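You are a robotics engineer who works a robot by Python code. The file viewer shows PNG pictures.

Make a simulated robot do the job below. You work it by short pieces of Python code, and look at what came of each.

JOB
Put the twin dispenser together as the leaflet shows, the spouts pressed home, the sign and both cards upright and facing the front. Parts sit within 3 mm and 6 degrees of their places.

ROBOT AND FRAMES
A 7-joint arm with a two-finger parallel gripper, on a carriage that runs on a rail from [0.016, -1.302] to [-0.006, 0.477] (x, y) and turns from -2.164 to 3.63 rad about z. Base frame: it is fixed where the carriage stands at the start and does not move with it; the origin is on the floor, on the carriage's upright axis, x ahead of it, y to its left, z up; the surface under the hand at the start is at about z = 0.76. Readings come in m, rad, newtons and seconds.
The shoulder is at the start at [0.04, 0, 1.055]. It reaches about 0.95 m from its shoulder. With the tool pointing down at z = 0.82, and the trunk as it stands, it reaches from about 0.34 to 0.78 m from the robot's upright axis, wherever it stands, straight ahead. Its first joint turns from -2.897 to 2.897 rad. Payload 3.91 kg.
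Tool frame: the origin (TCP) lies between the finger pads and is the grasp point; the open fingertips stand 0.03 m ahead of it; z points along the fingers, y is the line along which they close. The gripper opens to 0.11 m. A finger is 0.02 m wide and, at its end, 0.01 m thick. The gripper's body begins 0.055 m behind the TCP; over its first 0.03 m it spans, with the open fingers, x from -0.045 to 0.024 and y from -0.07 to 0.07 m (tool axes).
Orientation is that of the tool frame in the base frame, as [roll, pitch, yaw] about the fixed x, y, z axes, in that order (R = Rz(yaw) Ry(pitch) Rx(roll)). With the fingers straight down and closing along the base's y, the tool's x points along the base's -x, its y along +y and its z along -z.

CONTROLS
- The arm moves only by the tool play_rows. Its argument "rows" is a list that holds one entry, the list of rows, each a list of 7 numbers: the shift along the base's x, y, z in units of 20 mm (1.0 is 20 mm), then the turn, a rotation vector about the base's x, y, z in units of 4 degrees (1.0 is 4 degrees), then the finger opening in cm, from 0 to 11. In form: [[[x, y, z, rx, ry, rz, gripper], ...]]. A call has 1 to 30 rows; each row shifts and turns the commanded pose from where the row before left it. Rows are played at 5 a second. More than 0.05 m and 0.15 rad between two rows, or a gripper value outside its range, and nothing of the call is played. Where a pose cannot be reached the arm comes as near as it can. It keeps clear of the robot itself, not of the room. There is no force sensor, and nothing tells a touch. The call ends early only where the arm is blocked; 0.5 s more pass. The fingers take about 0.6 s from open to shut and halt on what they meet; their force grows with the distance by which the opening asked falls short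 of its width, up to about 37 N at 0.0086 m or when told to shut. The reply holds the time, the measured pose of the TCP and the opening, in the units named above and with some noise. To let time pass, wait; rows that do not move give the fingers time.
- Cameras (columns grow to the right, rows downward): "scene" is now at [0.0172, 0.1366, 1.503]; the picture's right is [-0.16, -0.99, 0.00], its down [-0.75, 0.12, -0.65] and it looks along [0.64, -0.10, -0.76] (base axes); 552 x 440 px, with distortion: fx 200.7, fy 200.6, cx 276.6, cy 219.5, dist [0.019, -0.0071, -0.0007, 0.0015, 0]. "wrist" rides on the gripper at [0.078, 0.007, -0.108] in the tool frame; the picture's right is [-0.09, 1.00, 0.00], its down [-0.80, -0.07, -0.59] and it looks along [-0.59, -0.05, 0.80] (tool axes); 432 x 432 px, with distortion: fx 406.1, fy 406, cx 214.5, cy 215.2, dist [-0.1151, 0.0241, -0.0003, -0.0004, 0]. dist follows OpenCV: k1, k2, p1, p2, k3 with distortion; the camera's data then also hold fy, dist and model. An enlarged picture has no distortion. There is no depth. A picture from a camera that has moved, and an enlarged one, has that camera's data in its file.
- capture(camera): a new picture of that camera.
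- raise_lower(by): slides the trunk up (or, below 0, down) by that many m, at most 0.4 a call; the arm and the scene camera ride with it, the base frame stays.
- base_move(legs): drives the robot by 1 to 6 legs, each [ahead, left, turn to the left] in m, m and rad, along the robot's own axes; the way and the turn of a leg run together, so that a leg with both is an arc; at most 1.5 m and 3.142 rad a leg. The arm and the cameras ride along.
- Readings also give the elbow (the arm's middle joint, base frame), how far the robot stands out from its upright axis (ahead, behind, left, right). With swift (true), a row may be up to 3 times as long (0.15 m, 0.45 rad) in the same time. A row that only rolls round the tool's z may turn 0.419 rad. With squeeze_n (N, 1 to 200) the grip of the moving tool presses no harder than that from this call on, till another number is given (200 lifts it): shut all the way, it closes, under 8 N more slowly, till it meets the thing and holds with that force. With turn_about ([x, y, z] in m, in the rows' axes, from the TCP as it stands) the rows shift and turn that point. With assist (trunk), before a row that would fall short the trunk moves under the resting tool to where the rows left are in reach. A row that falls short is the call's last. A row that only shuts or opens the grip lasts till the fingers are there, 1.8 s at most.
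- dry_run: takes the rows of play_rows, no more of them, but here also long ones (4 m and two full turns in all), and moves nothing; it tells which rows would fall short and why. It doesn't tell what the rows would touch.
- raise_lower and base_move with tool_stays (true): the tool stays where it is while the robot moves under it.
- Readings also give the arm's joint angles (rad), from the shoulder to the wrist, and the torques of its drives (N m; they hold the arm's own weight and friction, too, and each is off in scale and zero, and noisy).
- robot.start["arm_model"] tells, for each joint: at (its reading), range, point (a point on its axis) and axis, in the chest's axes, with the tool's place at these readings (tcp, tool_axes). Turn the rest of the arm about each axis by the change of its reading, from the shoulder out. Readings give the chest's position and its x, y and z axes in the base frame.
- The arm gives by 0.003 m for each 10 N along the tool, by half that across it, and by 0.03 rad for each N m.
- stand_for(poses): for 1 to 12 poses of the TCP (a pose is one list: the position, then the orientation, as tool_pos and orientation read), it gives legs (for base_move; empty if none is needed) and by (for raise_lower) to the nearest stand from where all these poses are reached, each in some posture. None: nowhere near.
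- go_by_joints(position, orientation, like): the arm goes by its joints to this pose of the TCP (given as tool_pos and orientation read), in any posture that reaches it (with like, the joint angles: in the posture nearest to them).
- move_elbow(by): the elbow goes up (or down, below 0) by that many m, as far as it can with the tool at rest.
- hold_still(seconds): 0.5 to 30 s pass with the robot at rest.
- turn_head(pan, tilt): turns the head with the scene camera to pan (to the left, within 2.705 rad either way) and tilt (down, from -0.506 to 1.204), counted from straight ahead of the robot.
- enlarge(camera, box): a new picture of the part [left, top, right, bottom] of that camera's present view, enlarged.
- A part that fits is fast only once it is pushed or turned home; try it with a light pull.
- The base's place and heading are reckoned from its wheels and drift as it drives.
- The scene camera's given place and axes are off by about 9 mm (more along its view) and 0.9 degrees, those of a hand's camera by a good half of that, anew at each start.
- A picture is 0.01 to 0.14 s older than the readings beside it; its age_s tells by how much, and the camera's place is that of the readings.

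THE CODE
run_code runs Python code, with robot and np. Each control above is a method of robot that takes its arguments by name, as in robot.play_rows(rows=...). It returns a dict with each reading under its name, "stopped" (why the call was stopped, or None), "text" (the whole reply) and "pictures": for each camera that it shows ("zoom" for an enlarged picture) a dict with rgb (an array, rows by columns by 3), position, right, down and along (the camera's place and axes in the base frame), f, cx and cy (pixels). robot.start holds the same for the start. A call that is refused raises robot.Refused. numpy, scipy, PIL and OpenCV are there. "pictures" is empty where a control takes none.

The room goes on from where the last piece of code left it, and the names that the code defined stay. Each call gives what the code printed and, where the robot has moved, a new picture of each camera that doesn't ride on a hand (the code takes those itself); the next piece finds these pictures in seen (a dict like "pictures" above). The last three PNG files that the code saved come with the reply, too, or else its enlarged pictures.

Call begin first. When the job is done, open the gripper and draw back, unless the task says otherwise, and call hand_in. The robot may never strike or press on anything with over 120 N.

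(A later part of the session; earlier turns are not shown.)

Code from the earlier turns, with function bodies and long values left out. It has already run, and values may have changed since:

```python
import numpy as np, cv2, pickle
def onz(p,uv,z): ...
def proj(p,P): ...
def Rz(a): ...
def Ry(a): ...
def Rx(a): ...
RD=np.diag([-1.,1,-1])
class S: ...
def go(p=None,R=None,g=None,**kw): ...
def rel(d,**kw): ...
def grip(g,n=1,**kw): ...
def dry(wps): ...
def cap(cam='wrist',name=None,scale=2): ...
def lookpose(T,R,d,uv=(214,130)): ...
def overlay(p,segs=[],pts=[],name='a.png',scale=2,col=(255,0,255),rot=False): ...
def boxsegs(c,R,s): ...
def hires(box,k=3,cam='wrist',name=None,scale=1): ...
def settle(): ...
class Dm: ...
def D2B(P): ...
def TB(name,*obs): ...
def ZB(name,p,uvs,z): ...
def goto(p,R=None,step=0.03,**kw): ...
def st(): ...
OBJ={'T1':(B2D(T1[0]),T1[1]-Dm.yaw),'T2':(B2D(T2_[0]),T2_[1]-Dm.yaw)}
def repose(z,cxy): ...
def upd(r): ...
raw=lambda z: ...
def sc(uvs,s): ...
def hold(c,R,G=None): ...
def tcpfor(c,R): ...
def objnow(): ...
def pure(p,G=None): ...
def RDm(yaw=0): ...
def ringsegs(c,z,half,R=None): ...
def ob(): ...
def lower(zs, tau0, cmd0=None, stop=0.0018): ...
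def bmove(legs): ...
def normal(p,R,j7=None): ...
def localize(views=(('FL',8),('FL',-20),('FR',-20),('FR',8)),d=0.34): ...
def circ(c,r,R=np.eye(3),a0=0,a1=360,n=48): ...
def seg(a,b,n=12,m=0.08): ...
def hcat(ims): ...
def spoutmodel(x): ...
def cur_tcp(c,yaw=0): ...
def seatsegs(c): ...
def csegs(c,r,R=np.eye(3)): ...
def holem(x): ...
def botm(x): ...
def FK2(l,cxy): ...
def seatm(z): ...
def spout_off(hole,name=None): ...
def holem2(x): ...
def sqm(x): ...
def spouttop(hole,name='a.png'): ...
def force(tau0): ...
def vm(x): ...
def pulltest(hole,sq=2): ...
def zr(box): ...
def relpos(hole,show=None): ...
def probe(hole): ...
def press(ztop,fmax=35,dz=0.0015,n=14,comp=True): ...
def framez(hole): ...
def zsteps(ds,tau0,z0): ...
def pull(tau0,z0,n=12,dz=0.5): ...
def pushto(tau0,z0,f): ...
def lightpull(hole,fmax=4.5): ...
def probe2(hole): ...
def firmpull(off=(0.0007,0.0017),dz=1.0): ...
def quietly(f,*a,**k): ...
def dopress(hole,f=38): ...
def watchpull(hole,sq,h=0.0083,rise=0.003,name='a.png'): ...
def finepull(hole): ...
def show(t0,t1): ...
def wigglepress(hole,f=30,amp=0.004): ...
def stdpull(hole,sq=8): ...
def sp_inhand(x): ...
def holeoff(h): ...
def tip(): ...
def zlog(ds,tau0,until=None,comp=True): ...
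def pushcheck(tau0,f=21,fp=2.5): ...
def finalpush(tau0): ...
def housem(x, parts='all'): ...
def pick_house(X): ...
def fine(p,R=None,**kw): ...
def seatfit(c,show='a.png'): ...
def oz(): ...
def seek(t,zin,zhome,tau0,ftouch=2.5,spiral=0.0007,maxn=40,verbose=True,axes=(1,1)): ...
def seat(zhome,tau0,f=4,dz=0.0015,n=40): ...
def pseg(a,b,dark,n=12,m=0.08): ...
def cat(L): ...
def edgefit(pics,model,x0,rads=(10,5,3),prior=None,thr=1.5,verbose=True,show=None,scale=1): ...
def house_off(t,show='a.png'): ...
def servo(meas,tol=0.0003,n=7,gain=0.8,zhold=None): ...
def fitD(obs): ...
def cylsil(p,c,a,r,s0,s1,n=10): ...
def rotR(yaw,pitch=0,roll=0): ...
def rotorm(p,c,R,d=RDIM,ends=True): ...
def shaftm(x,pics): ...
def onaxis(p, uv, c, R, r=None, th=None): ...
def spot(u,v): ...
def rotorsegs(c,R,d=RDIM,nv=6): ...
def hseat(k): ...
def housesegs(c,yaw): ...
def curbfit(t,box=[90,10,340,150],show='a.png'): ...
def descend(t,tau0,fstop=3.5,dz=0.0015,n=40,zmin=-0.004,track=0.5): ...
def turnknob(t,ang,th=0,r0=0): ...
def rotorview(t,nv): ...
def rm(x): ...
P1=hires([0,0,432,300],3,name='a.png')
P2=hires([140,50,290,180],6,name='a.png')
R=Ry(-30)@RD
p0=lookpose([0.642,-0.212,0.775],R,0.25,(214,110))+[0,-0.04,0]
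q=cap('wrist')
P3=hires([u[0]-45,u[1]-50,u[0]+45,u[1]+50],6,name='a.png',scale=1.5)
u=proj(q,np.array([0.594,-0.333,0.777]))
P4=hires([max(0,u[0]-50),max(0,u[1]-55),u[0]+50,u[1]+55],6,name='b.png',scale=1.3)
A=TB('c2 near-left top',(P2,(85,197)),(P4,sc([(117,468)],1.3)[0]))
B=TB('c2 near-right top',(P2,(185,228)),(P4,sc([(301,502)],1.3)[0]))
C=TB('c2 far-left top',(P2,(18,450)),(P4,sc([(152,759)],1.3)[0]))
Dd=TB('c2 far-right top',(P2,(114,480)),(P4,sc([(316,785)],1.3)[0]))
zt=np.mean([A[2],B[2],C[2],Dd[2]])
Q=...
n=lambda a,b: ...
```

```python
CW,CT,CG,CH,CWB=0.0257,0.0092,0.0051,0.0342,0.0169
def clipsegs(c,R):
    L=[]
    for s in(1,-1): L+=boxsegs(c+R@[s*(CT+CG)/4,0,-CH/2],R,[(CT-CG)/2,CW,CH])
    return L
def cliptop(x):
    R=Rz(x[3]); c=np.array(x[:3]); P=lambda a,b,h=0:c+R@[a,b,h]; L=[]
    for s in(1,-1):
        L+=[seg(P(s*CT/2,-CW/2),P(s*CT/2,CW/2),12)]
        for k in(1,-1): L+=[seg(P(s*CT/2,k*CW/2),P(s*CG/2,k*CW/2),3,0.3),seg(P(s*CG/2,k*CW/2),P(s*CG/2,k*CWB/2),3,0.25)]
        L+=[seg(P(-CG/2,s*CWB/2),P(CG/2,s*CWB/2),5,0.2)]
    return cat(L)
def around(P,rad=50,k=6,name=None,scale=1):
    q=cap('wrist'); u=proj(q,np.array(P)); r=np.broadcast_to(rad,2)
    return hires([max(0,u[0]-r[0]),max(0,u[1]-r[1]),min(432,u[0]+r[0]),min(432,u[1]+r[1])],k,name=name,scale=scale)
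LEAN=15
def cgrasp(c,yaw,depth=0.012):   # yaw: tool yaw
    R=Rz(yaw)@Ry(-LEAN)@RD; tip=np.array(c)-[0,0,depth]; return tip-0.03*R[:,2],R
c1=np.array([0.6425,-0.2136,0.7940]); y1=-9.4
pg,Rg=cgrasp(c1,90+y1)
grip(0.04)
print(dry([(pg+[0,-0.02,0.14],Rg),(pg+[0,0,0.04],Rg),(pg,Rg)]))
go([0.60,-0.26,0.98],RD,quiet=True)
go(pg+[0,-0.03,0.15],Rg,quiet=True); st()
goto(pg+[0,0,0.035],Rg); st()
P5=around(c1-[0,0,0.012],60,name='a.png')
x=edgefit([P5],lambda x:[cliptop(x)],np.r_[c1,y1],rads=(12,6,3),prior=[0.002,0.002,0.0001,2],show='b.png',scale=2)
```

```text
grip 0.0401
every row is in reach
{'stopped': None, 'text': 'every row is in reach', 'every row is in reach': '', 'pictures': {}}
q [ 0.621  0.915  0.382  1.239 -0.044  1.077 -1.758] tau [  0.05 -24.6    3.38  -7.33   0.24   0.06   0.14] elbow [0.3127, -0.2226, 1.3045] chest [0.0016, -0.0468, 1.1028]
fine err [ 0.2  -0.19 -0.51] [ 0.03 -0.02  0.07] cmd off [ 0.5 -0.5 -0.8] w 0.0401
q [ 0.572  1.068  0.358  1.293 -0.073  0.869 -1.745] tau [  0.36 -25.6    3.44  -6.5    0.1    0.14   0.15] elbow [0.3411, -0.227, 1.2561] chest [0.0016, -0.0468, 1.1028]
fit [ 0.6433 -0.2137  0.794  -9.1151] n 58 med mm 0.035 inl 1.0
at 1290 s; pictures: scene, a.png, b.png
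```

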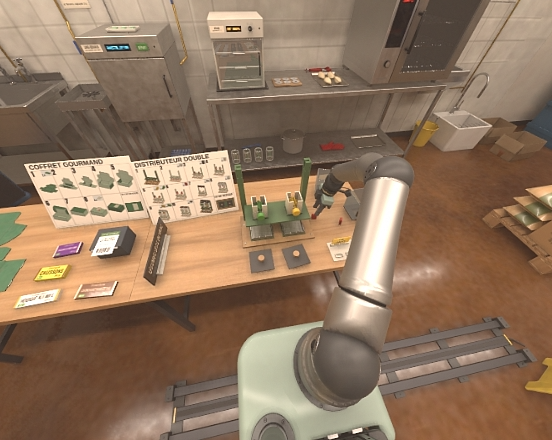

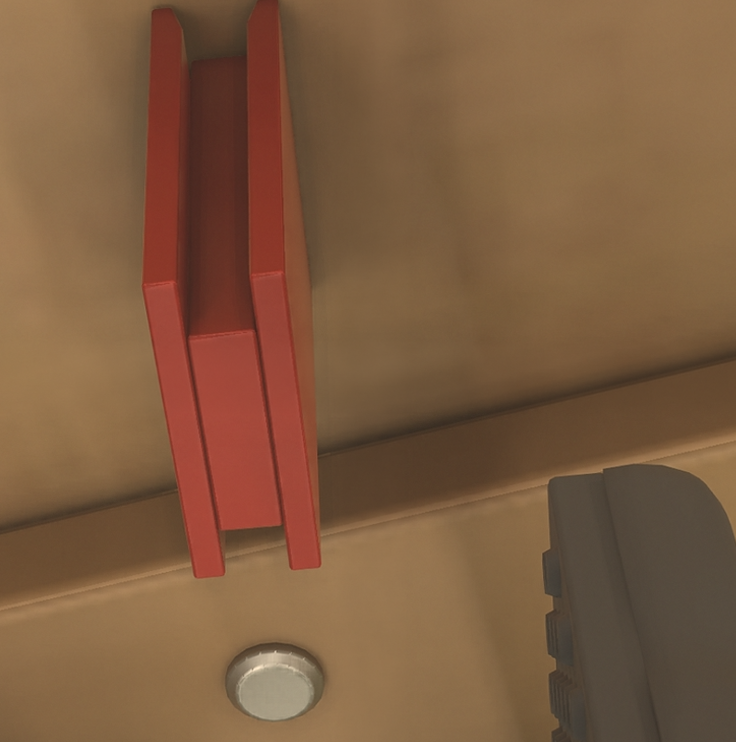

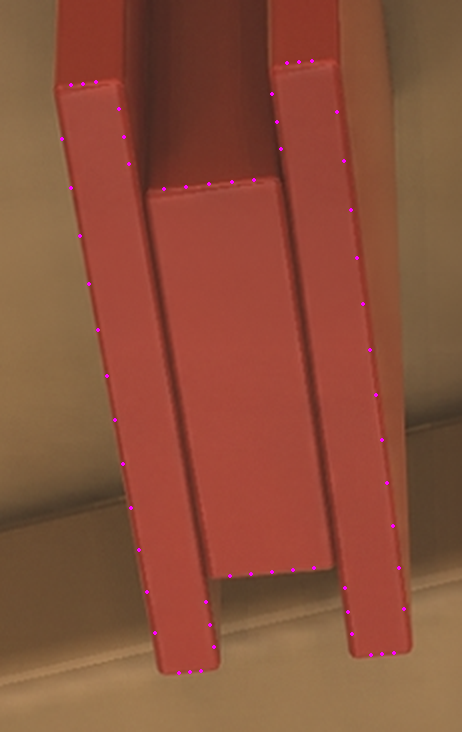

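```python
c1=x[:3].copy(); y1=x[3]
pg,Rg=cgrasp(c1,90+y1,0.014)
grip(0.025)
goto(pg,Rg,step=0.015)
G0=(S.p.copy(),S.R.copy()); tau0=S.tau.copy()
grip(0.0,squeeze_n=10); settle(); print('w',S.w,'F',force(tau0))
hold(c1,Rz(y1),G0)
P6=hires([130,60,300,240],6,name=None)
overlay(P6,clipsegs(*objnow()),name='a.png',scale=0.9)
```

```text
grip 0.025
fine err [-0.6  -0.35  0.84] [ 0.05 -0.05 -0.23] cmd off [ 0.1 -0.4  0.9] w 0.025
grip 0.0088
w 0.0087 F [-0.0339 -0.1289 -0.0871]
in hand [-3.8 -0.5 17.4]
at 1295 s; pictures: scene, a.png
```

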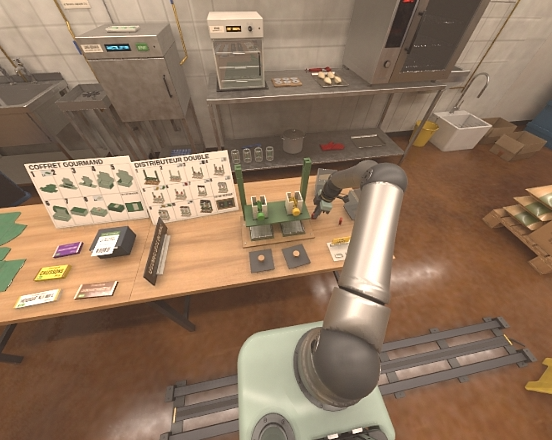

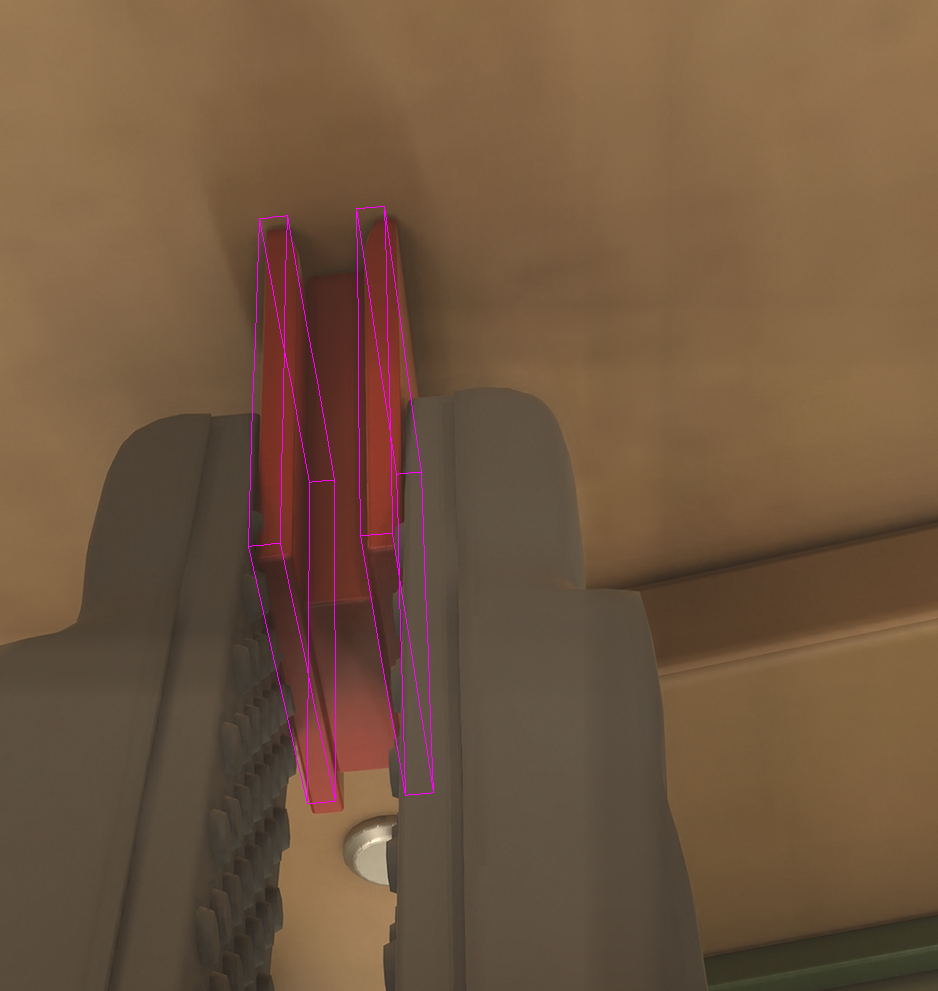

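```python
S.To[1]=0.0
rel([0,0,0.02],quiet=True); rel([0,-0.02,0.05],quiet=True)
go([0.57,-0.25,1.13],quiet=True)
def slot(k,fr):  # top centre of wall; fr=-1 front, +1 rear
    c=D2B(np.r_[OBJ['H'+k+'top'][:2],0.9619]); return c+Rz(0.79)@[fr*0.028,0,0]
print(OBJ['HLtop'],OBJ['HRtop'],slot('L',1),Dm.__dict__)
Rc=Rz(0.79)
p,R=tcpfor(slot('L',1)+[0,0,CH+0.015],Rc); print(p)
go([0.58,0.03,1.13],R,quiet=True); go(p+[0,0,0.04],R,quiet=True); goto(p,R); st()
P7=hires([70,0,400,240],3,name=None)
hc=D2B(np.r_[OBJ['HLtop'][:2],0.9619])
overlay(P7,clipsegs(*objnow())+housesegs(hc,0.79),name='a.png',scale=1.2)
```

```text
[0.0144 0.0754 0.962 ] [ 0.0134 -0.0754  0.9619] [0.6375 0.0615 0.9614] {'__module__': 'builtins', '__firstlineno__': 2, '__static_attributes__': (), '__dict__': <attribute '__dict__' of 'Dm' objects>, '__weakref__': <attribute '__weakref__' of 'Dm' objects>, '__doc__': None, 'o': array([ 0.5961, -0.0145, -0.0005]), 'yaw': np.float64(0.7904183538281769)}
[0.6375 0.0533 1.0264]
fine err [ 0.06 -0.04 -0.33] [-0.07  0.09 -0.09] cmd off [-0.3 -0.7  0.6] w 0.0087
q [ 0.237  0.737  0.504  1.417 -0.084  1.019 -1.393] tau [  0.37 -22.58   4.19  -7.07   0.29  -0.05   0.07] elbow [0.3198, -0.0986, 1.3615] chest [0.0014, -0.0469, 1.1028]
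at 1304 s; pictures: scene, a.png
```

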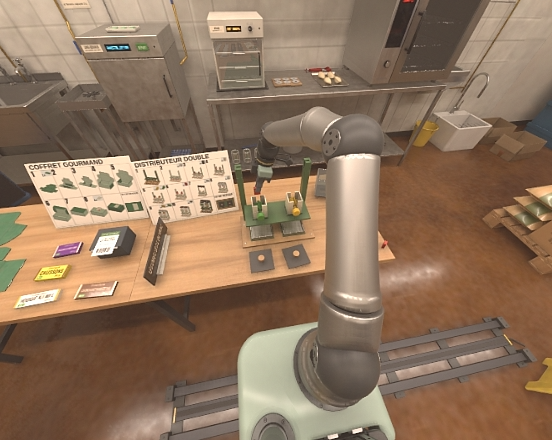

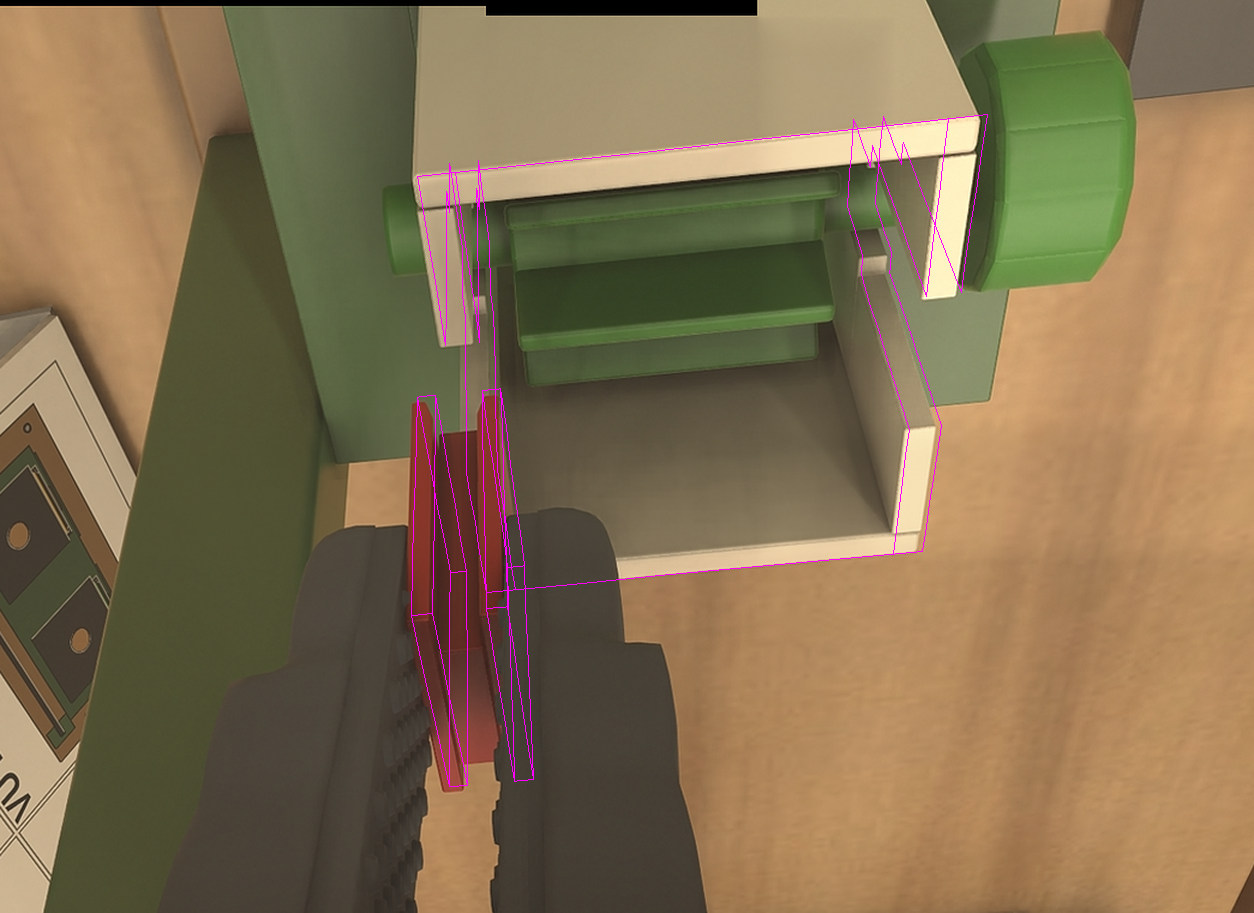

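```python
from scipy.spatial.transform import Rotation as Rot
def clipedges(c,R,s):  # s: sign of local y toward the camera
    P=lambda a,b,h=0:c+R@[a,b*s,h]; L=[]; W=CW/2
    for k in(1,-1):
        L+=[seg(P(k*CT/2,W,-0.018),P(k*CT/2,W,-CH+0.001),8),seg(P(k*CG/2,W,-0.002),P(k*CG/2,W,-CH+0.004),12),
            seg(P(k*CT/2,W,-CH),P(k*(CG/2+0.0007),W,-CH),3,0.35),seg(P(k*(CT/2-0.0005),W,0),P(k*CG/2,W,0),3,0.3)]
    L+=[seg(P(-CG/2,CWB/2,-CH),P(CG/2,CWB/2,-CH),6,0.25),seg(P(-CG/2,CWB/2,0),P(CG/2,CWB/2,0),6,0.25),seg(P(-CG/2,-CWB/2,0),P(CG/2,-CWB/2,0),6,0.3)]
    return cat(L)
def fitclip(P,show='a.png',rads=(12,6,3)):
    c0,R0=P['tp']+P['tR']@S.To,P['tR']@S.Ro; s=np.sign((P['position']-c0)@R0[:,1])
    f=lambda x:(c0+R0@x[:3],R0@Rot.from_rotvec(np.radians(x[3:])).as_matrix())
    x=edgefit([P],lambda x:[clipedges(*f(x),s)],np.zeros(6),rads=rads,prior=[0.0007,0.0005,0.0005,0.5,0.4,0.3],show=show,scale=1.3)
    return f(x)
def housetop(x,fr,s):  # x: cx,cy,z,yaw; skip the far part of the wall under the clip
    R=Rz(x[3]); c=np.array(x[:3]); P=lambda a,b,h=0:c+R@[a*fr,b*s,h]; o=0.0297; i=0.0259; w=0.0093
    L=[seg(P(-o,o),P(o,o)),seg(P(-i,i),P(i,i)),seg(P(-o,-o),P(0.01,-o),8),seg(P(-i,-i),P(0.01,-i),8)]
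    for k,g in((1,1),(-1,1),(-1,-1)):
        L+=[seg(P(k*o,g*w),P(k*o,g*i),6,0.12),seg(P(k*i,g*w),P(k*i,g*i),6,0.12),seg(P(k*i,g*w),P(k*o,g*w),3,0.3)]
    return cat(L)
def fithouse(k,fr,show='b.png',zfree=0.0003):
    P=pure(hires([0,0,432,200],3)); hc=D2B(np.r_[OBJ['H'+k+'top'][:2],0.9619]); s=np.sign(P['position'][1]-hc[1])
    x=edgefit([P],lambda x:[housetop(x,fr,s)],np.r_[hc,0.79],rads=(8,4,2),prior=[0.001,0.001,zfree,1],show=show,scale=1.2)
    return np.array(x[:3])+Rz(x[3])@[fr*0.0278,0,0],x[3],P
P8=pure(hires([160,70,270,225],6))
c,R=fitclip(P8); hold(c,R,(P8['tp'],P8['tR']))
t,yw,P9=fithouse('L',1)
c,R=objnow(); b=c-R[:,2]*CH
print('slot',t,yw,'clip foot',b,'rot',np.degrees(Rot.from_matrix(R).as_rotvec()))
```

```text
fit [ 0.0002  0.0004  0.0005 -0.0426  0.0428 -0.0023] n 69 med mm 0.081 inl 1.0
in hand [-4.4 -0.2 17. ]
fit [0.61   0.06   0.9627 0.6381] n 79 med mm 0.029 inl 1.0
slot [0.6378 0.0604 0.9627] 0.638107283592886 clip foot [0.6377 0.0618 0.9766] rot [-0.1077  0.1311  0.6958]
at 1304 s; pictures: a.png, b.png
```

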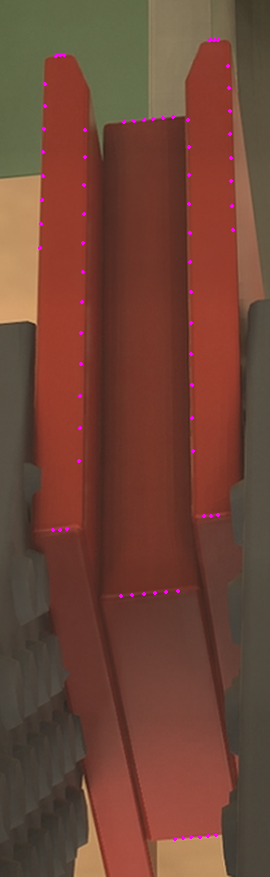

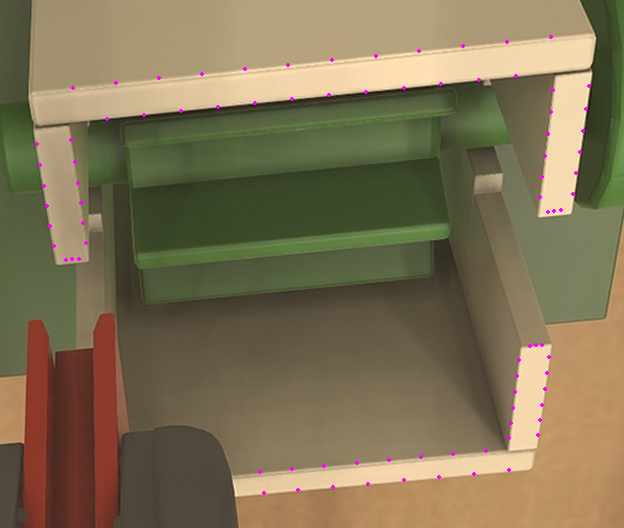

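```python
def fithouse(k,fr,show='b.png',zfree=0.00002):
    P=pure(hires([0,0,432,200],3)); hc=D2B(np.r_[OBJ['H'+k+'top'][:2],0.9623]); s=np.sign(P['position'][1]-hc[1])
    x=edgefit([P],lambda x:[housetop(x,fr,s)],np.r_[hc,0.79],rads=(8,4,2),prior=[0.001,0.001,zfree,1],show=show,scale=1.2,verbose=False)
    return np.array(x[:3])+Rz(x[3])@[fr*0.0278,0,0],x[3],P
def foot():
    c,R=objnow(); return c-R[:,2]*CH,np.degrees(np.arctan2(R[1,0],R[0,0]))
def clipmeas(k,fr):
    t,yw,P=fithouse(k,fr); b,yc=foot(); S.t=t
    ey=(yw-yc+90)%180-90; print('err',np.round((t-b)*1000,2),round(ey,2)); return (t-b)[:2],ey
def clipin(k,fr):
    t,yw,P=fithouse(k,fr); b,yc=foot()
    rel(np.r_[(t-b)[:2],t[2]+0.004-b[2]],quiet=True); settle()
    servo(lambda:clipmeas(k,fr),tol=0.0003,n=6)
    tau0=S.tau.copy(); t=S.t
    rel([0,0,-0.001],quiet=True); tau0=S.tau.copy()
    ok=seek(t,0.9615+CH-0.004,0.9615+CH,tau0,ftouch=2.5,spiral=0.0006,maxn=25)
    return ok,tau0
ok,tau0=clipin('L',1); print(ok)
P=hires([100,20,330,230],4,name='a.png')
```

```text
err [-0.2   0.56 -4.68] -0.04
err [-0.17  0.52 -4.69] -0.02
err [ 0.5  -0.78 -4.41] -0.03
err [ 0.49 -0.82 -4.41] -0.06
err [-0.31  0.27 -4.24] -0.03
err [-0.29  0.23 -4.24] -0.03
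[(0.4, -0.2, 4.5, 0.0), (0.7, -0.1, 4.5, 0.3), (-0.7, 1.3, 2.9, 0.1), (1.0, 0.8, 2.4, -0.1), (-0.8, -0.5, 1.5, -0.4), (-0.6, 0.6, 1.4, 0.5), (0.5, -0.7, 0.2, -0.1), (-0.4, -0.4, -0.8, 0.2), (-0.4, 0.7, -1.8, -0.2), (0.1, -0.2, -1.8, -0.7), (-0.2, -0.1, -2.4, 0.4), (-0.1, -0.1, -2.3, -0.3), (0.0, 0.6, -3.8, -0.5), (0.7, -0.1, -5.1, 0.6)]
True
at 1316 s; pictures: scene, b.png, a.png
```

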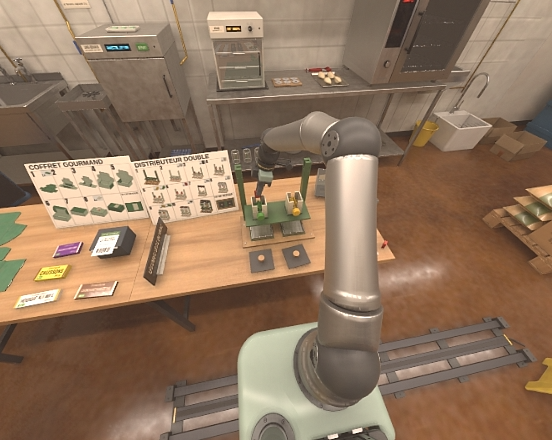

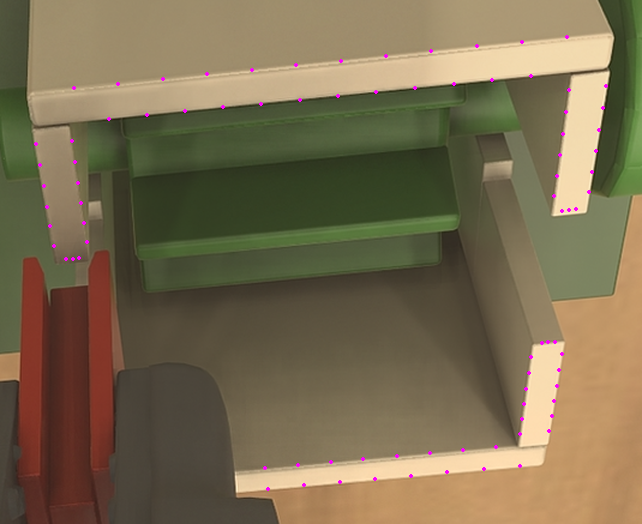

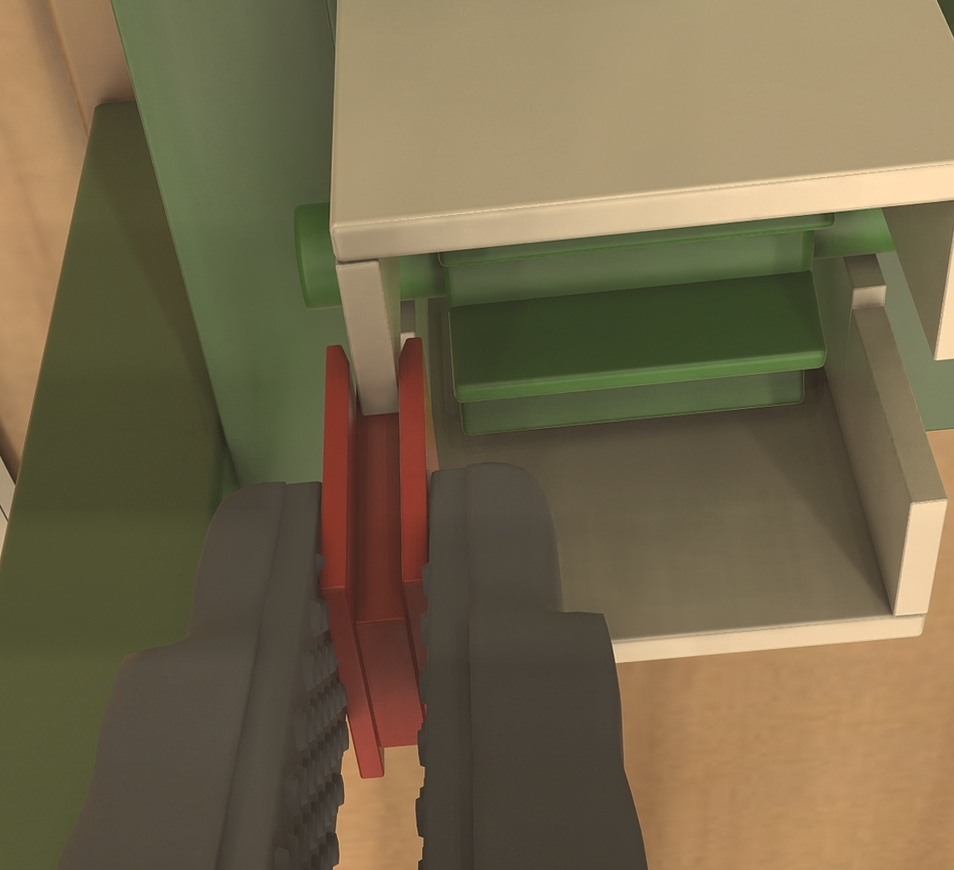

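```python
def slide(t,ztop,tau0,fstop=3.5,n=30,big=0.004):
    log=[]
    for i in range(n):
        F=force(tau0); c=objnow()[0]; h=c[2]-ztop; e=t[:2]-c[:2]
        log.append((round(float(h)*1000,1),np.round(-e*1000,1).tolist(),np.round(F).astype(int).tolist()))
        if F[2]>fstop or h<-0.002: break
        rel(np.r_[np.clip(e*0.4,-0.0005,0.0005),-(big if h>big+0.001 else 0.001)],quiet=True)
    print(log); return h
h=slide(S.t,0.9612,tau0)
P=hires([100,20,330,230],4,name='a.png')
```

```text
[(29.4, [0.7, -0.1], [0, 0, 1]), (25.9, [0.4, -0.6], [0, 0, 1]), (21.1, [0.4, -0.3], [0, 0, 0]), (17.4, [0.4, 1.1], [0, 0, -1]), (12.5, [-0.5, -0.0], [0, 0, 0]), (9.4, [0.0, -0.6], [0, 0, 0]), (4.6, [-0.0, -0.4], [0, 0, 0]), (4.6, [0.3, -0.4], [0, 0, 0]), (3.0, [-1.0, 0.1], [0, 0, -1]), (2.5, [-0.2, 0.1], [0, 0, 0]), (2.7, [0.2, -0.2], [0, 0, 0]), (1.6, [0.8, -0.3], [0, 0, 1]), (1.3, [0.0, 0.5], [2, 0, 3]), (1.8, [0.4, 0.3], [0, 0, 4])]
at 1323 s; pictures: scene, a.png
```

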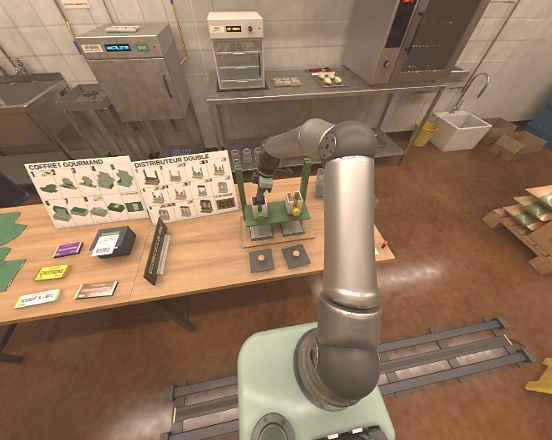

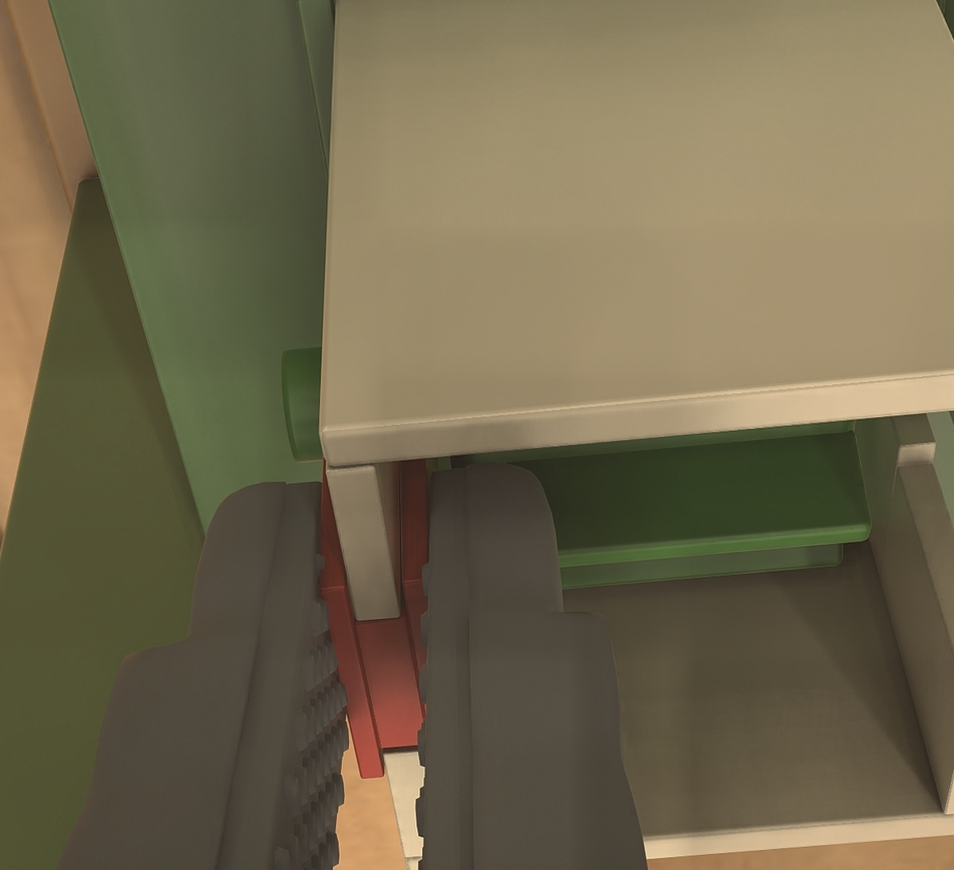

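```python
rel([0,0,0.001],quiet=True); grip(0.02); rel([0,0,0.02],quiet=True); rel([0,0,0.02],quiet=True); grip(0.05); settle()
P=hires([100,20,400,230],4,name='a.png')
```

```text
grip 0.0197
grip 0.0494
at 1327 s; pictures: scene, a.png
```

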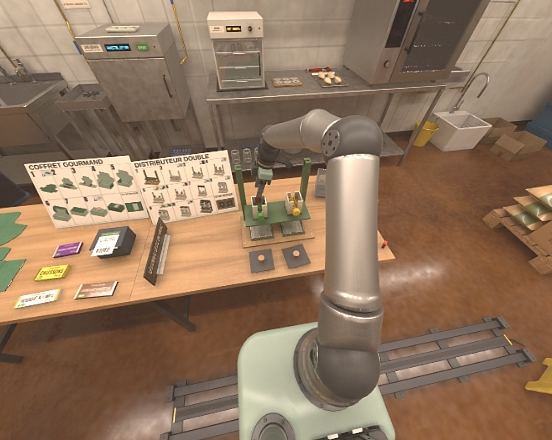

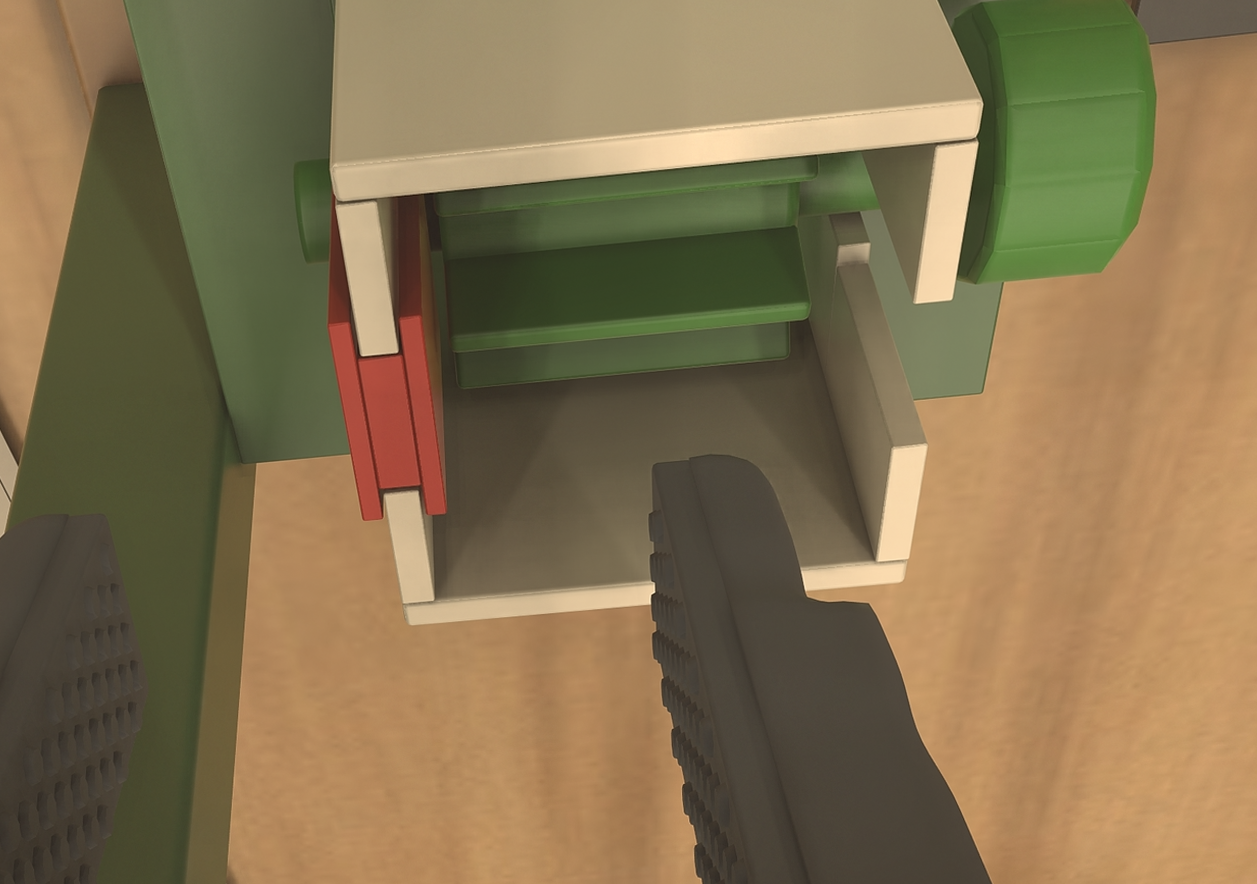

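```python
go([0.58,0.03,1.14],quiet=True); grip(0.10)
go([0.52,-0.25,1.14],RD,quiet=True)
p0=lookpose([0.50,-0.46,0.78],RD,0.36,(214,120)); print(p0)
go(p0,RD,quiet=True); settle(); Q1=hires([0,0,432,270],3,name='a.png')
R=Ry(-20)@RD
p0=lookpose([0.52,-0.42,0.80],R,0.40,(214,120)); print(p0); print(dry([(p0,R)])['text'])
go(p0,R,quiet=True); settle(); Q2=hires([0,0,432,270],3,name='b.png'); st()
```

```text
grip 0.0996
[ 0.4364 -0.4548  1.0024]
[ 0.3568 -0.4133  1.0164]
every row is in reach
every row is in reach
q [ 1.171  0.36   0.236  2.035  0.368  0.583 -1.25 ] tau [  0.04 -15.1    1.48  -6.76   0.13  -0.03   0.12] elbow [0.1151, -0.2014, 1.4444] chest [0.0014, -0.0468, 1.1028]
at 1337 s; pictures: scene, a.png, b.png
```

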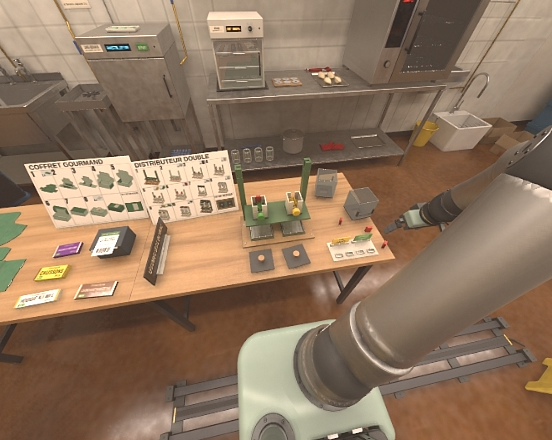

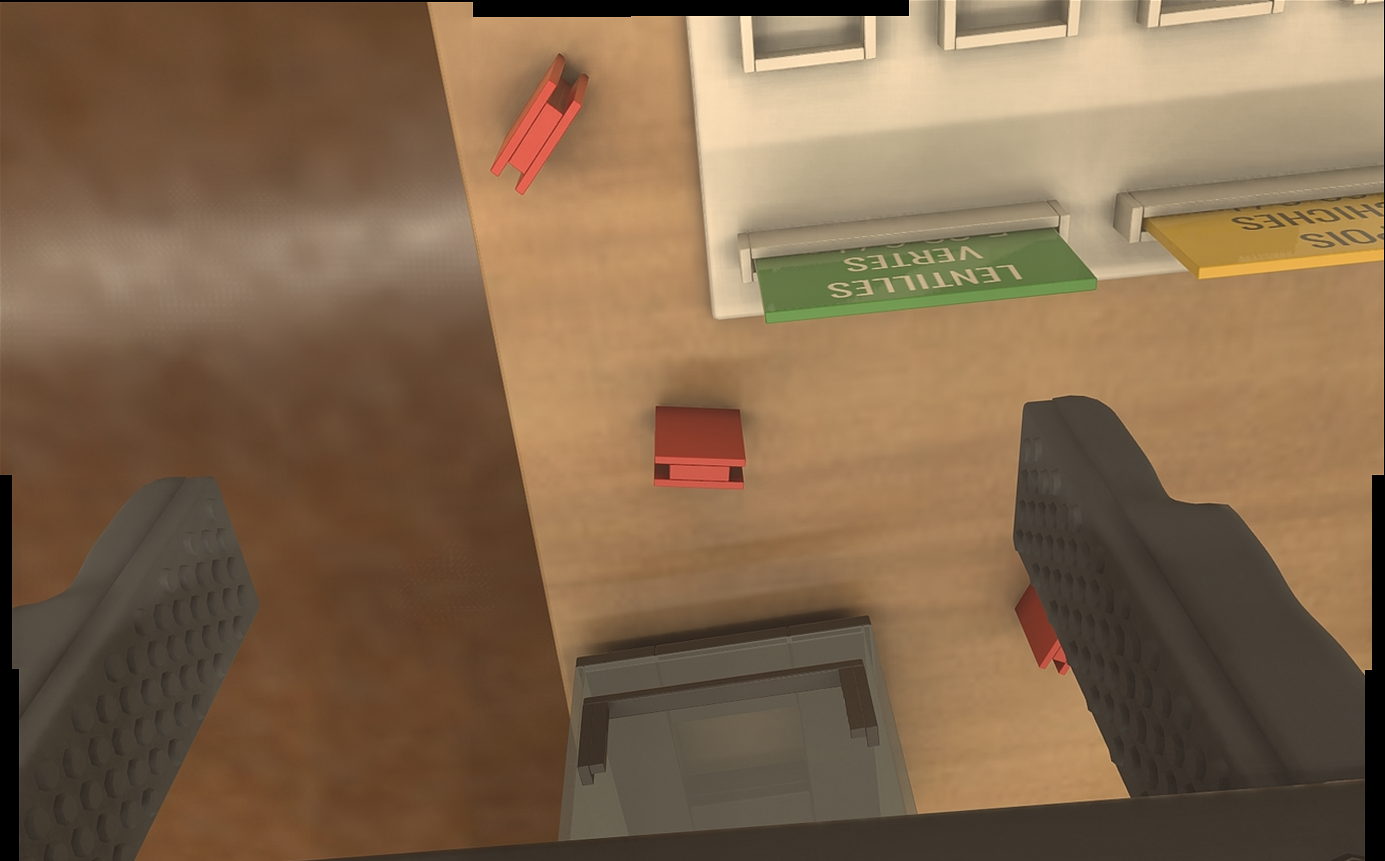

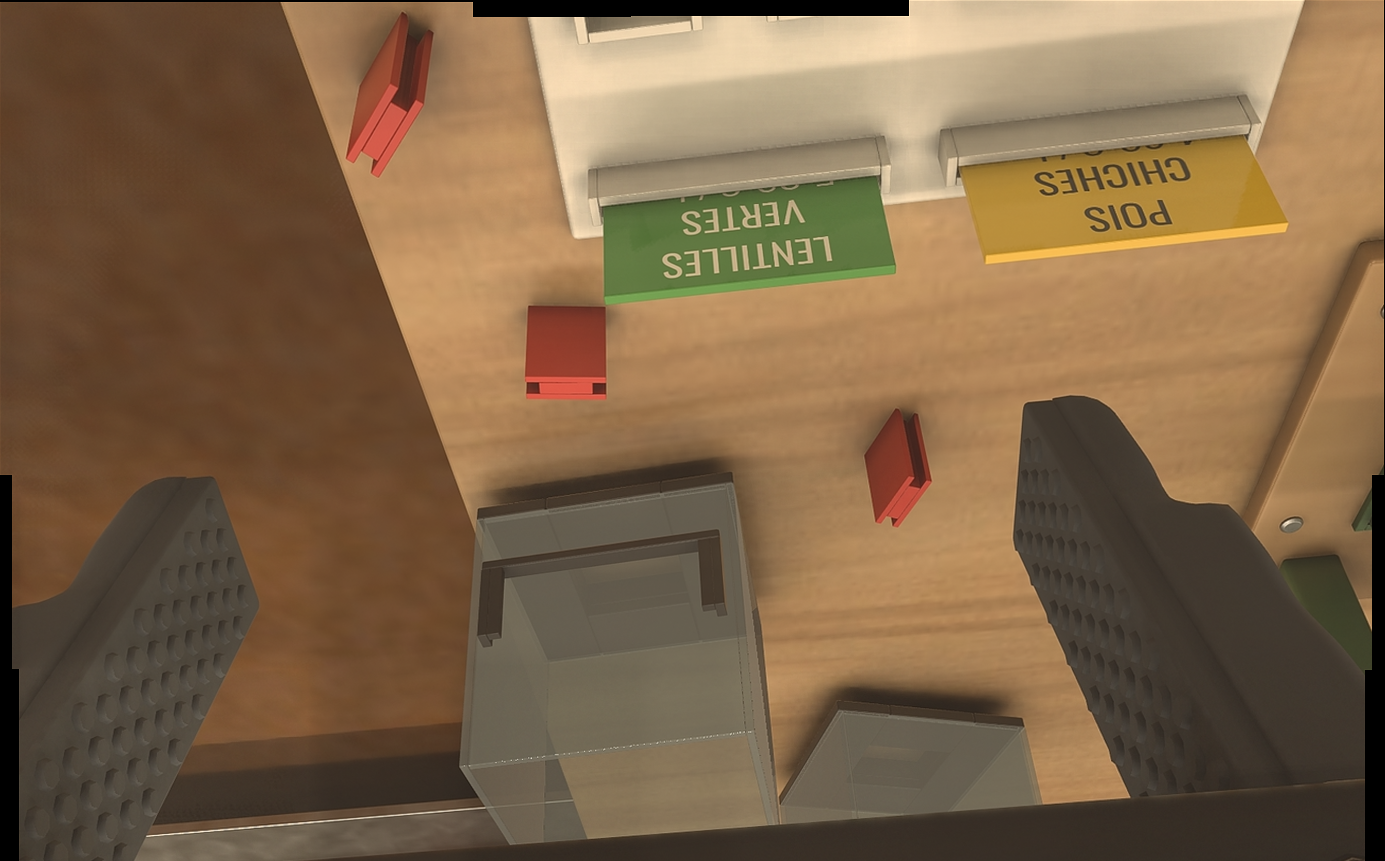

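```python
TB('green top R',(Q1,(766,322)),(Q2,(606,304))); TB('green top L',(Q1,(1097,289)),(Q2,(896,274)))
TB('yellow top R',(Q1,(1199,278)),(Q2,(986,263)))
TB('hop base R',(Q1,(577,666)),(Q2,(478,520))); TB('hop base L',(Q1,(871,624)),(Q2,(733,482)))
TB('holder top R',(Q1,(579,770)),(Q2,(478,638))); TB('holder top L',(Q1,(879,744)),(Q2,(726,613)))
for uv in [(460,766),(753,730)]:
    print([np.round(onz(Q2,np.array([uv],float),z)[0]*1000,1).tolist() for z in (0.86,0.87,0.88,0.89,0.9)])
C3=ZB('c3',Q1,[(654,457),(746,459),(654,487),(744,489)],0.794); C4=ZB('c4',Q1,[(543,98),(570,118),(491,172),(521,195)],0.794)
x3=edgefit([Q1,Q2],lambda x:[cliptop(x)]*2,np.r_[C3.mean(0),-7],rads=(5,3,2),prior=[0.002,0.002,0.0003,3],show='a.png',scale=3)
d=C4[2]+C4[3]-C4[0]-C4[1]; print(np.degrees(np.arctan2(d[1],d[0])))
x4=edgefit([Q1,Q2],lambda x:[cliptop(x)]*2,np.r_[C4.mean(0),np.degrees(np.arctan2(d[1],d[0]))+90],rads=(5,3,2),prior=[0.002,0.002,0.0003,3],show='b.png',scale=3)
```

```text
green top R [ 473.  -427.7  817.9] [[2.0, 0.6], [-1.8, -0.5]]
green top L [ 472.1 -347.6  818.3] [[1.1, 0.4], [-0.9, -0.4]]
yellow top R [ 472.  -323.   817.6] [[0.9, 0.3], [-0.7, -0.3]]
hop base R [ 601.  -495.   776.9] [[1.9, 0.5], [-1.7, -0.4]]
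hop base L [ 595.3 -395.7  774.5] [[1.2, 0.5], [-1.0, -0.4]]
holder top R [ 595.1 -490.4  837.8] [[1.5, 0.4], [-1.3, -0.3]]
holder top L [ 595.8 -402.   835.7] [[0.5, 0.2], [-0.4, -0.2]]
[[645.3, -507.1, 860.0], [628.5, -502.5, 870.0], [611.7, -497.9, 880.0], [594.8, -493.2, 890.0], [578.0, -488.6, 900.0]]
[[636.4, -395.6, 860.0], [620.0, -395.8, 870.0], [603.6, -395.9, 880.0], [587.1, -396.0, 890.0], [570.7, -396.2, 900.0]]
c3 [[518.0, -460.7], [521.1, -434.6], [527.4, -461.7], [530.6, -435.8]]
c4 [[422.3, -477.2], [427.3, -471.5], [437.7, -492.6], [443.7, -486.2]]
fit [ 0.5245 -0.4474  0.7932 -7.8077] n 100 med mm 0.085 inl 0.94
-43.40506207389905
fit [ 0.4325 -0.4818  0.7947 47.4303] n 69 med mm 0.082 inl 0.67
at 1337 s; pictures: a.png, b.png
```

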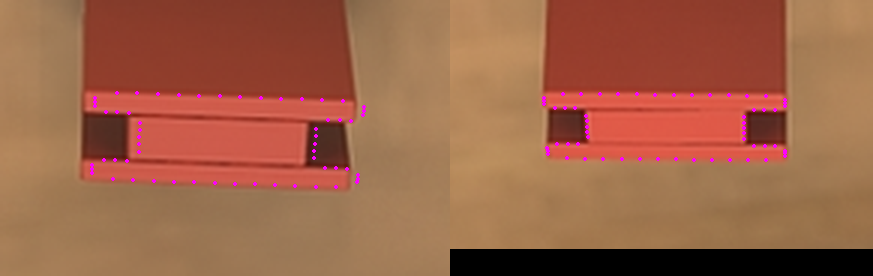

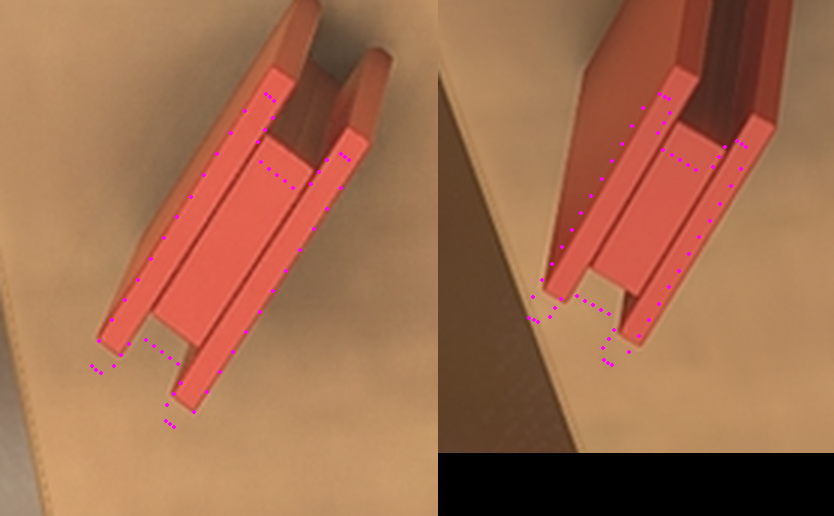

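```python
def cgrasp(c,yaw,depth=0.013,lean=15,tilt=0):
    R=Rz(yaw)@Rx(tilt)@Ry(-lean)@RD; tip=np.array(c)-[0,0,depth]; return tip-0.03*R[:,2],R
def cliphover(c,yawtool,lean,tilt=0):
    pg,Rg=cgrasp(c,yawtool,0.013,lean,tilt); grip(0.04)
    assert 'every' in robot_dry([(pg+[0,0,0.17],Rg),(pg,Rg)])
    go(np.r_[pg[:2],max(S.p[2],1.0)],Rg,quiet=True); go(pg+[0,0,0.09],Rg,quiet=True); go(pg+[0,0,0.035],Rg,quiet=True,step=0.02); settle(); st()
    P=pure(around(np.array(c)-[0,0,0.008],65))
    x=edgefit([P],lambda x:[cliptop(x)],np.r_[c,yawtool-90],rads=(22,12,6,3),prior=[0.002,0.002,0.0001,2],show='b.png',scale=2)
    return x
def robot_dry(w): return dry(w)['text']
x=cliphover([0.5926,-0.3341,0.794],-24.9,25)
```

```text
grip 0.0426
every row is in reach
q [ 0.489  0.853  0.005  1.773  0.218  0.077 -0.265] tau [  0.22 -22.85   0.63  -5.41   0.    -0.42   0.09] elbow [0.3169, -0.1959, 1.3251] chest [0.0014, -0.0469, 1.1028]
fit [   0.5929   -0.3355    0.794  -114.8103] n 57 med mm 0.04 inl 1.0
at 1347 s; pictures: scene, b.png
```

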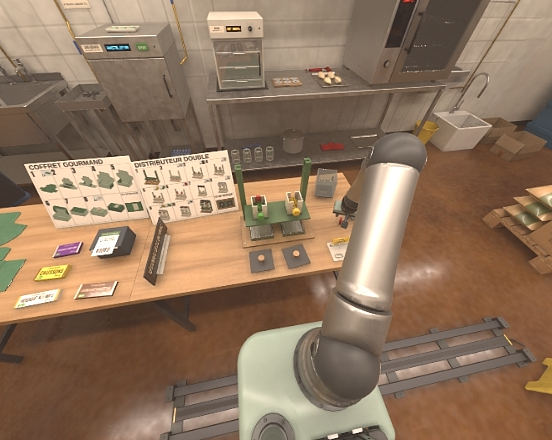

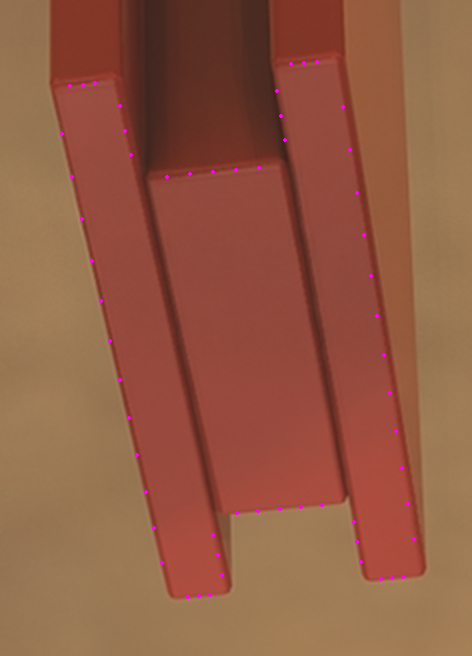

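```python
def clippick(x,lean,tilt=0,depth=0.013):
    c=x[:3].copy(); pg,Rg=cgrasp(c,x[3]+90,depth,lean,tilt)
    grip(0.025); goto(pg,Rg,step=0.012); G0=(S.p.copy(),S.R.copy()); tau0=S.tau.copy()
    grip(0.0,squeeze_n=10); settle(); print('w',S.w,'F',force(tau0))
    assert 0.007<S.w<0.0105
    R0=cgrasp(c,x[3]+90,depth,lean,0)[1]
    hold(c,Rz(x[3]),(G0[0],G0[1]) if tilt==0 else (c-(R0@G0[1].T@(c-G0[0])),R0)); S.To[1]=-0.0002
    rel([0,0,0.015],quiet=True); rel([0,0,0.04],quiet=True); settle()
    P=pure(hires([160,60,270,225],6)); c,R=fitclip(P); hold(c,R,(P['tp'],P['tR'])); st()
clippick(x,25)
```

```text
grip 0.0247
fine err [0.06 0.27 0.62] [-0.18 -0.23 -0.1 ] cmd off [-1.2 -0.3 -0.6] w 0.0247
grip 0.0084
w 0.0084 F [-0.3324  0.1311  0.8158]
in hand [-5.2 -0.2 18.8]
fit [ 0.0001 -0.0002  0.0008 -0.2619  0.0928  0.0136] n 70 med mm 0.074 inl 1.0
in hand [-5.3 -0.3 18. ]
q [ 0.492  0.813  0.003  1.78   0.206  0.112 -0.262] tau [  0.28 -22.11   0.71  -5.66   0.    -0.44   0.1 ] elbow [0.3086, -0.1904, 1.3354] chest [0.0014, -0.0469, 1.1028]
at 1354 s; pictures: scene, a.png
```

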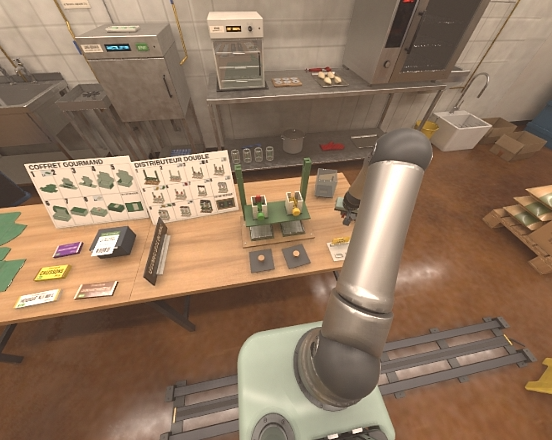

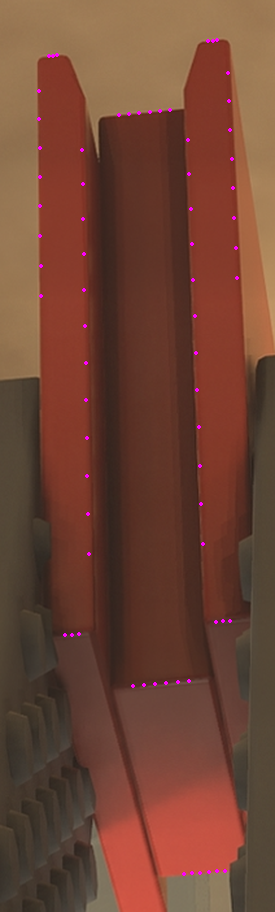

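```python
def clipcarry(k,fr):
    Rc=Rz(0.79 if k=='L' else 0.79-180)
    p,R=tcpfor(slot(k,fr)+[0,0,CH+0.012],Rc)
    go(np.r_[S.cp[:2],1.0],quiet=True); go([0.55,-0.25,1.14],quiet=True)
    go([0.56,p[1],1.14],R,quiet=True); go(p+[0,0,0.06],R,quiet=True); st(); go(p,R,quiet=True,step=0.02); settle()
    P=pure(hires([160,60,270,225],6)); c,R=fitclip(P,rads=(6,3)); hold(c,R,(P['tp'],P['tR']))
    clipmeas(k,fr); print(np.degrees(Rot.from_matrix(objnow()[1]@Rc.T).as_rotvec()))
clipcarry('R',1)
```

```text
q [-0.332  0.672 -0.372  1.356 -0.236  1.169  1.684] tau [ -0.18 -22.07  -2.15  -7.46  -0.56   0.01   0.14] elbow [0.2947, 0.0217, 1.3771] chest [0.0012, -0.0469, 1.1028]
fit [-0.     -0.0002  0.0001 -0.0312 -0.058  -0.0063] n 69 med mm 0.068 inl 1.0
in hand [-5.2 -0.3 17.8]
err [ -0.59   0.42 -11.67] -0.22
[0.0967 0.0602 0.1379]
at 1363 s; pictures: scene, a.png, b.png
```

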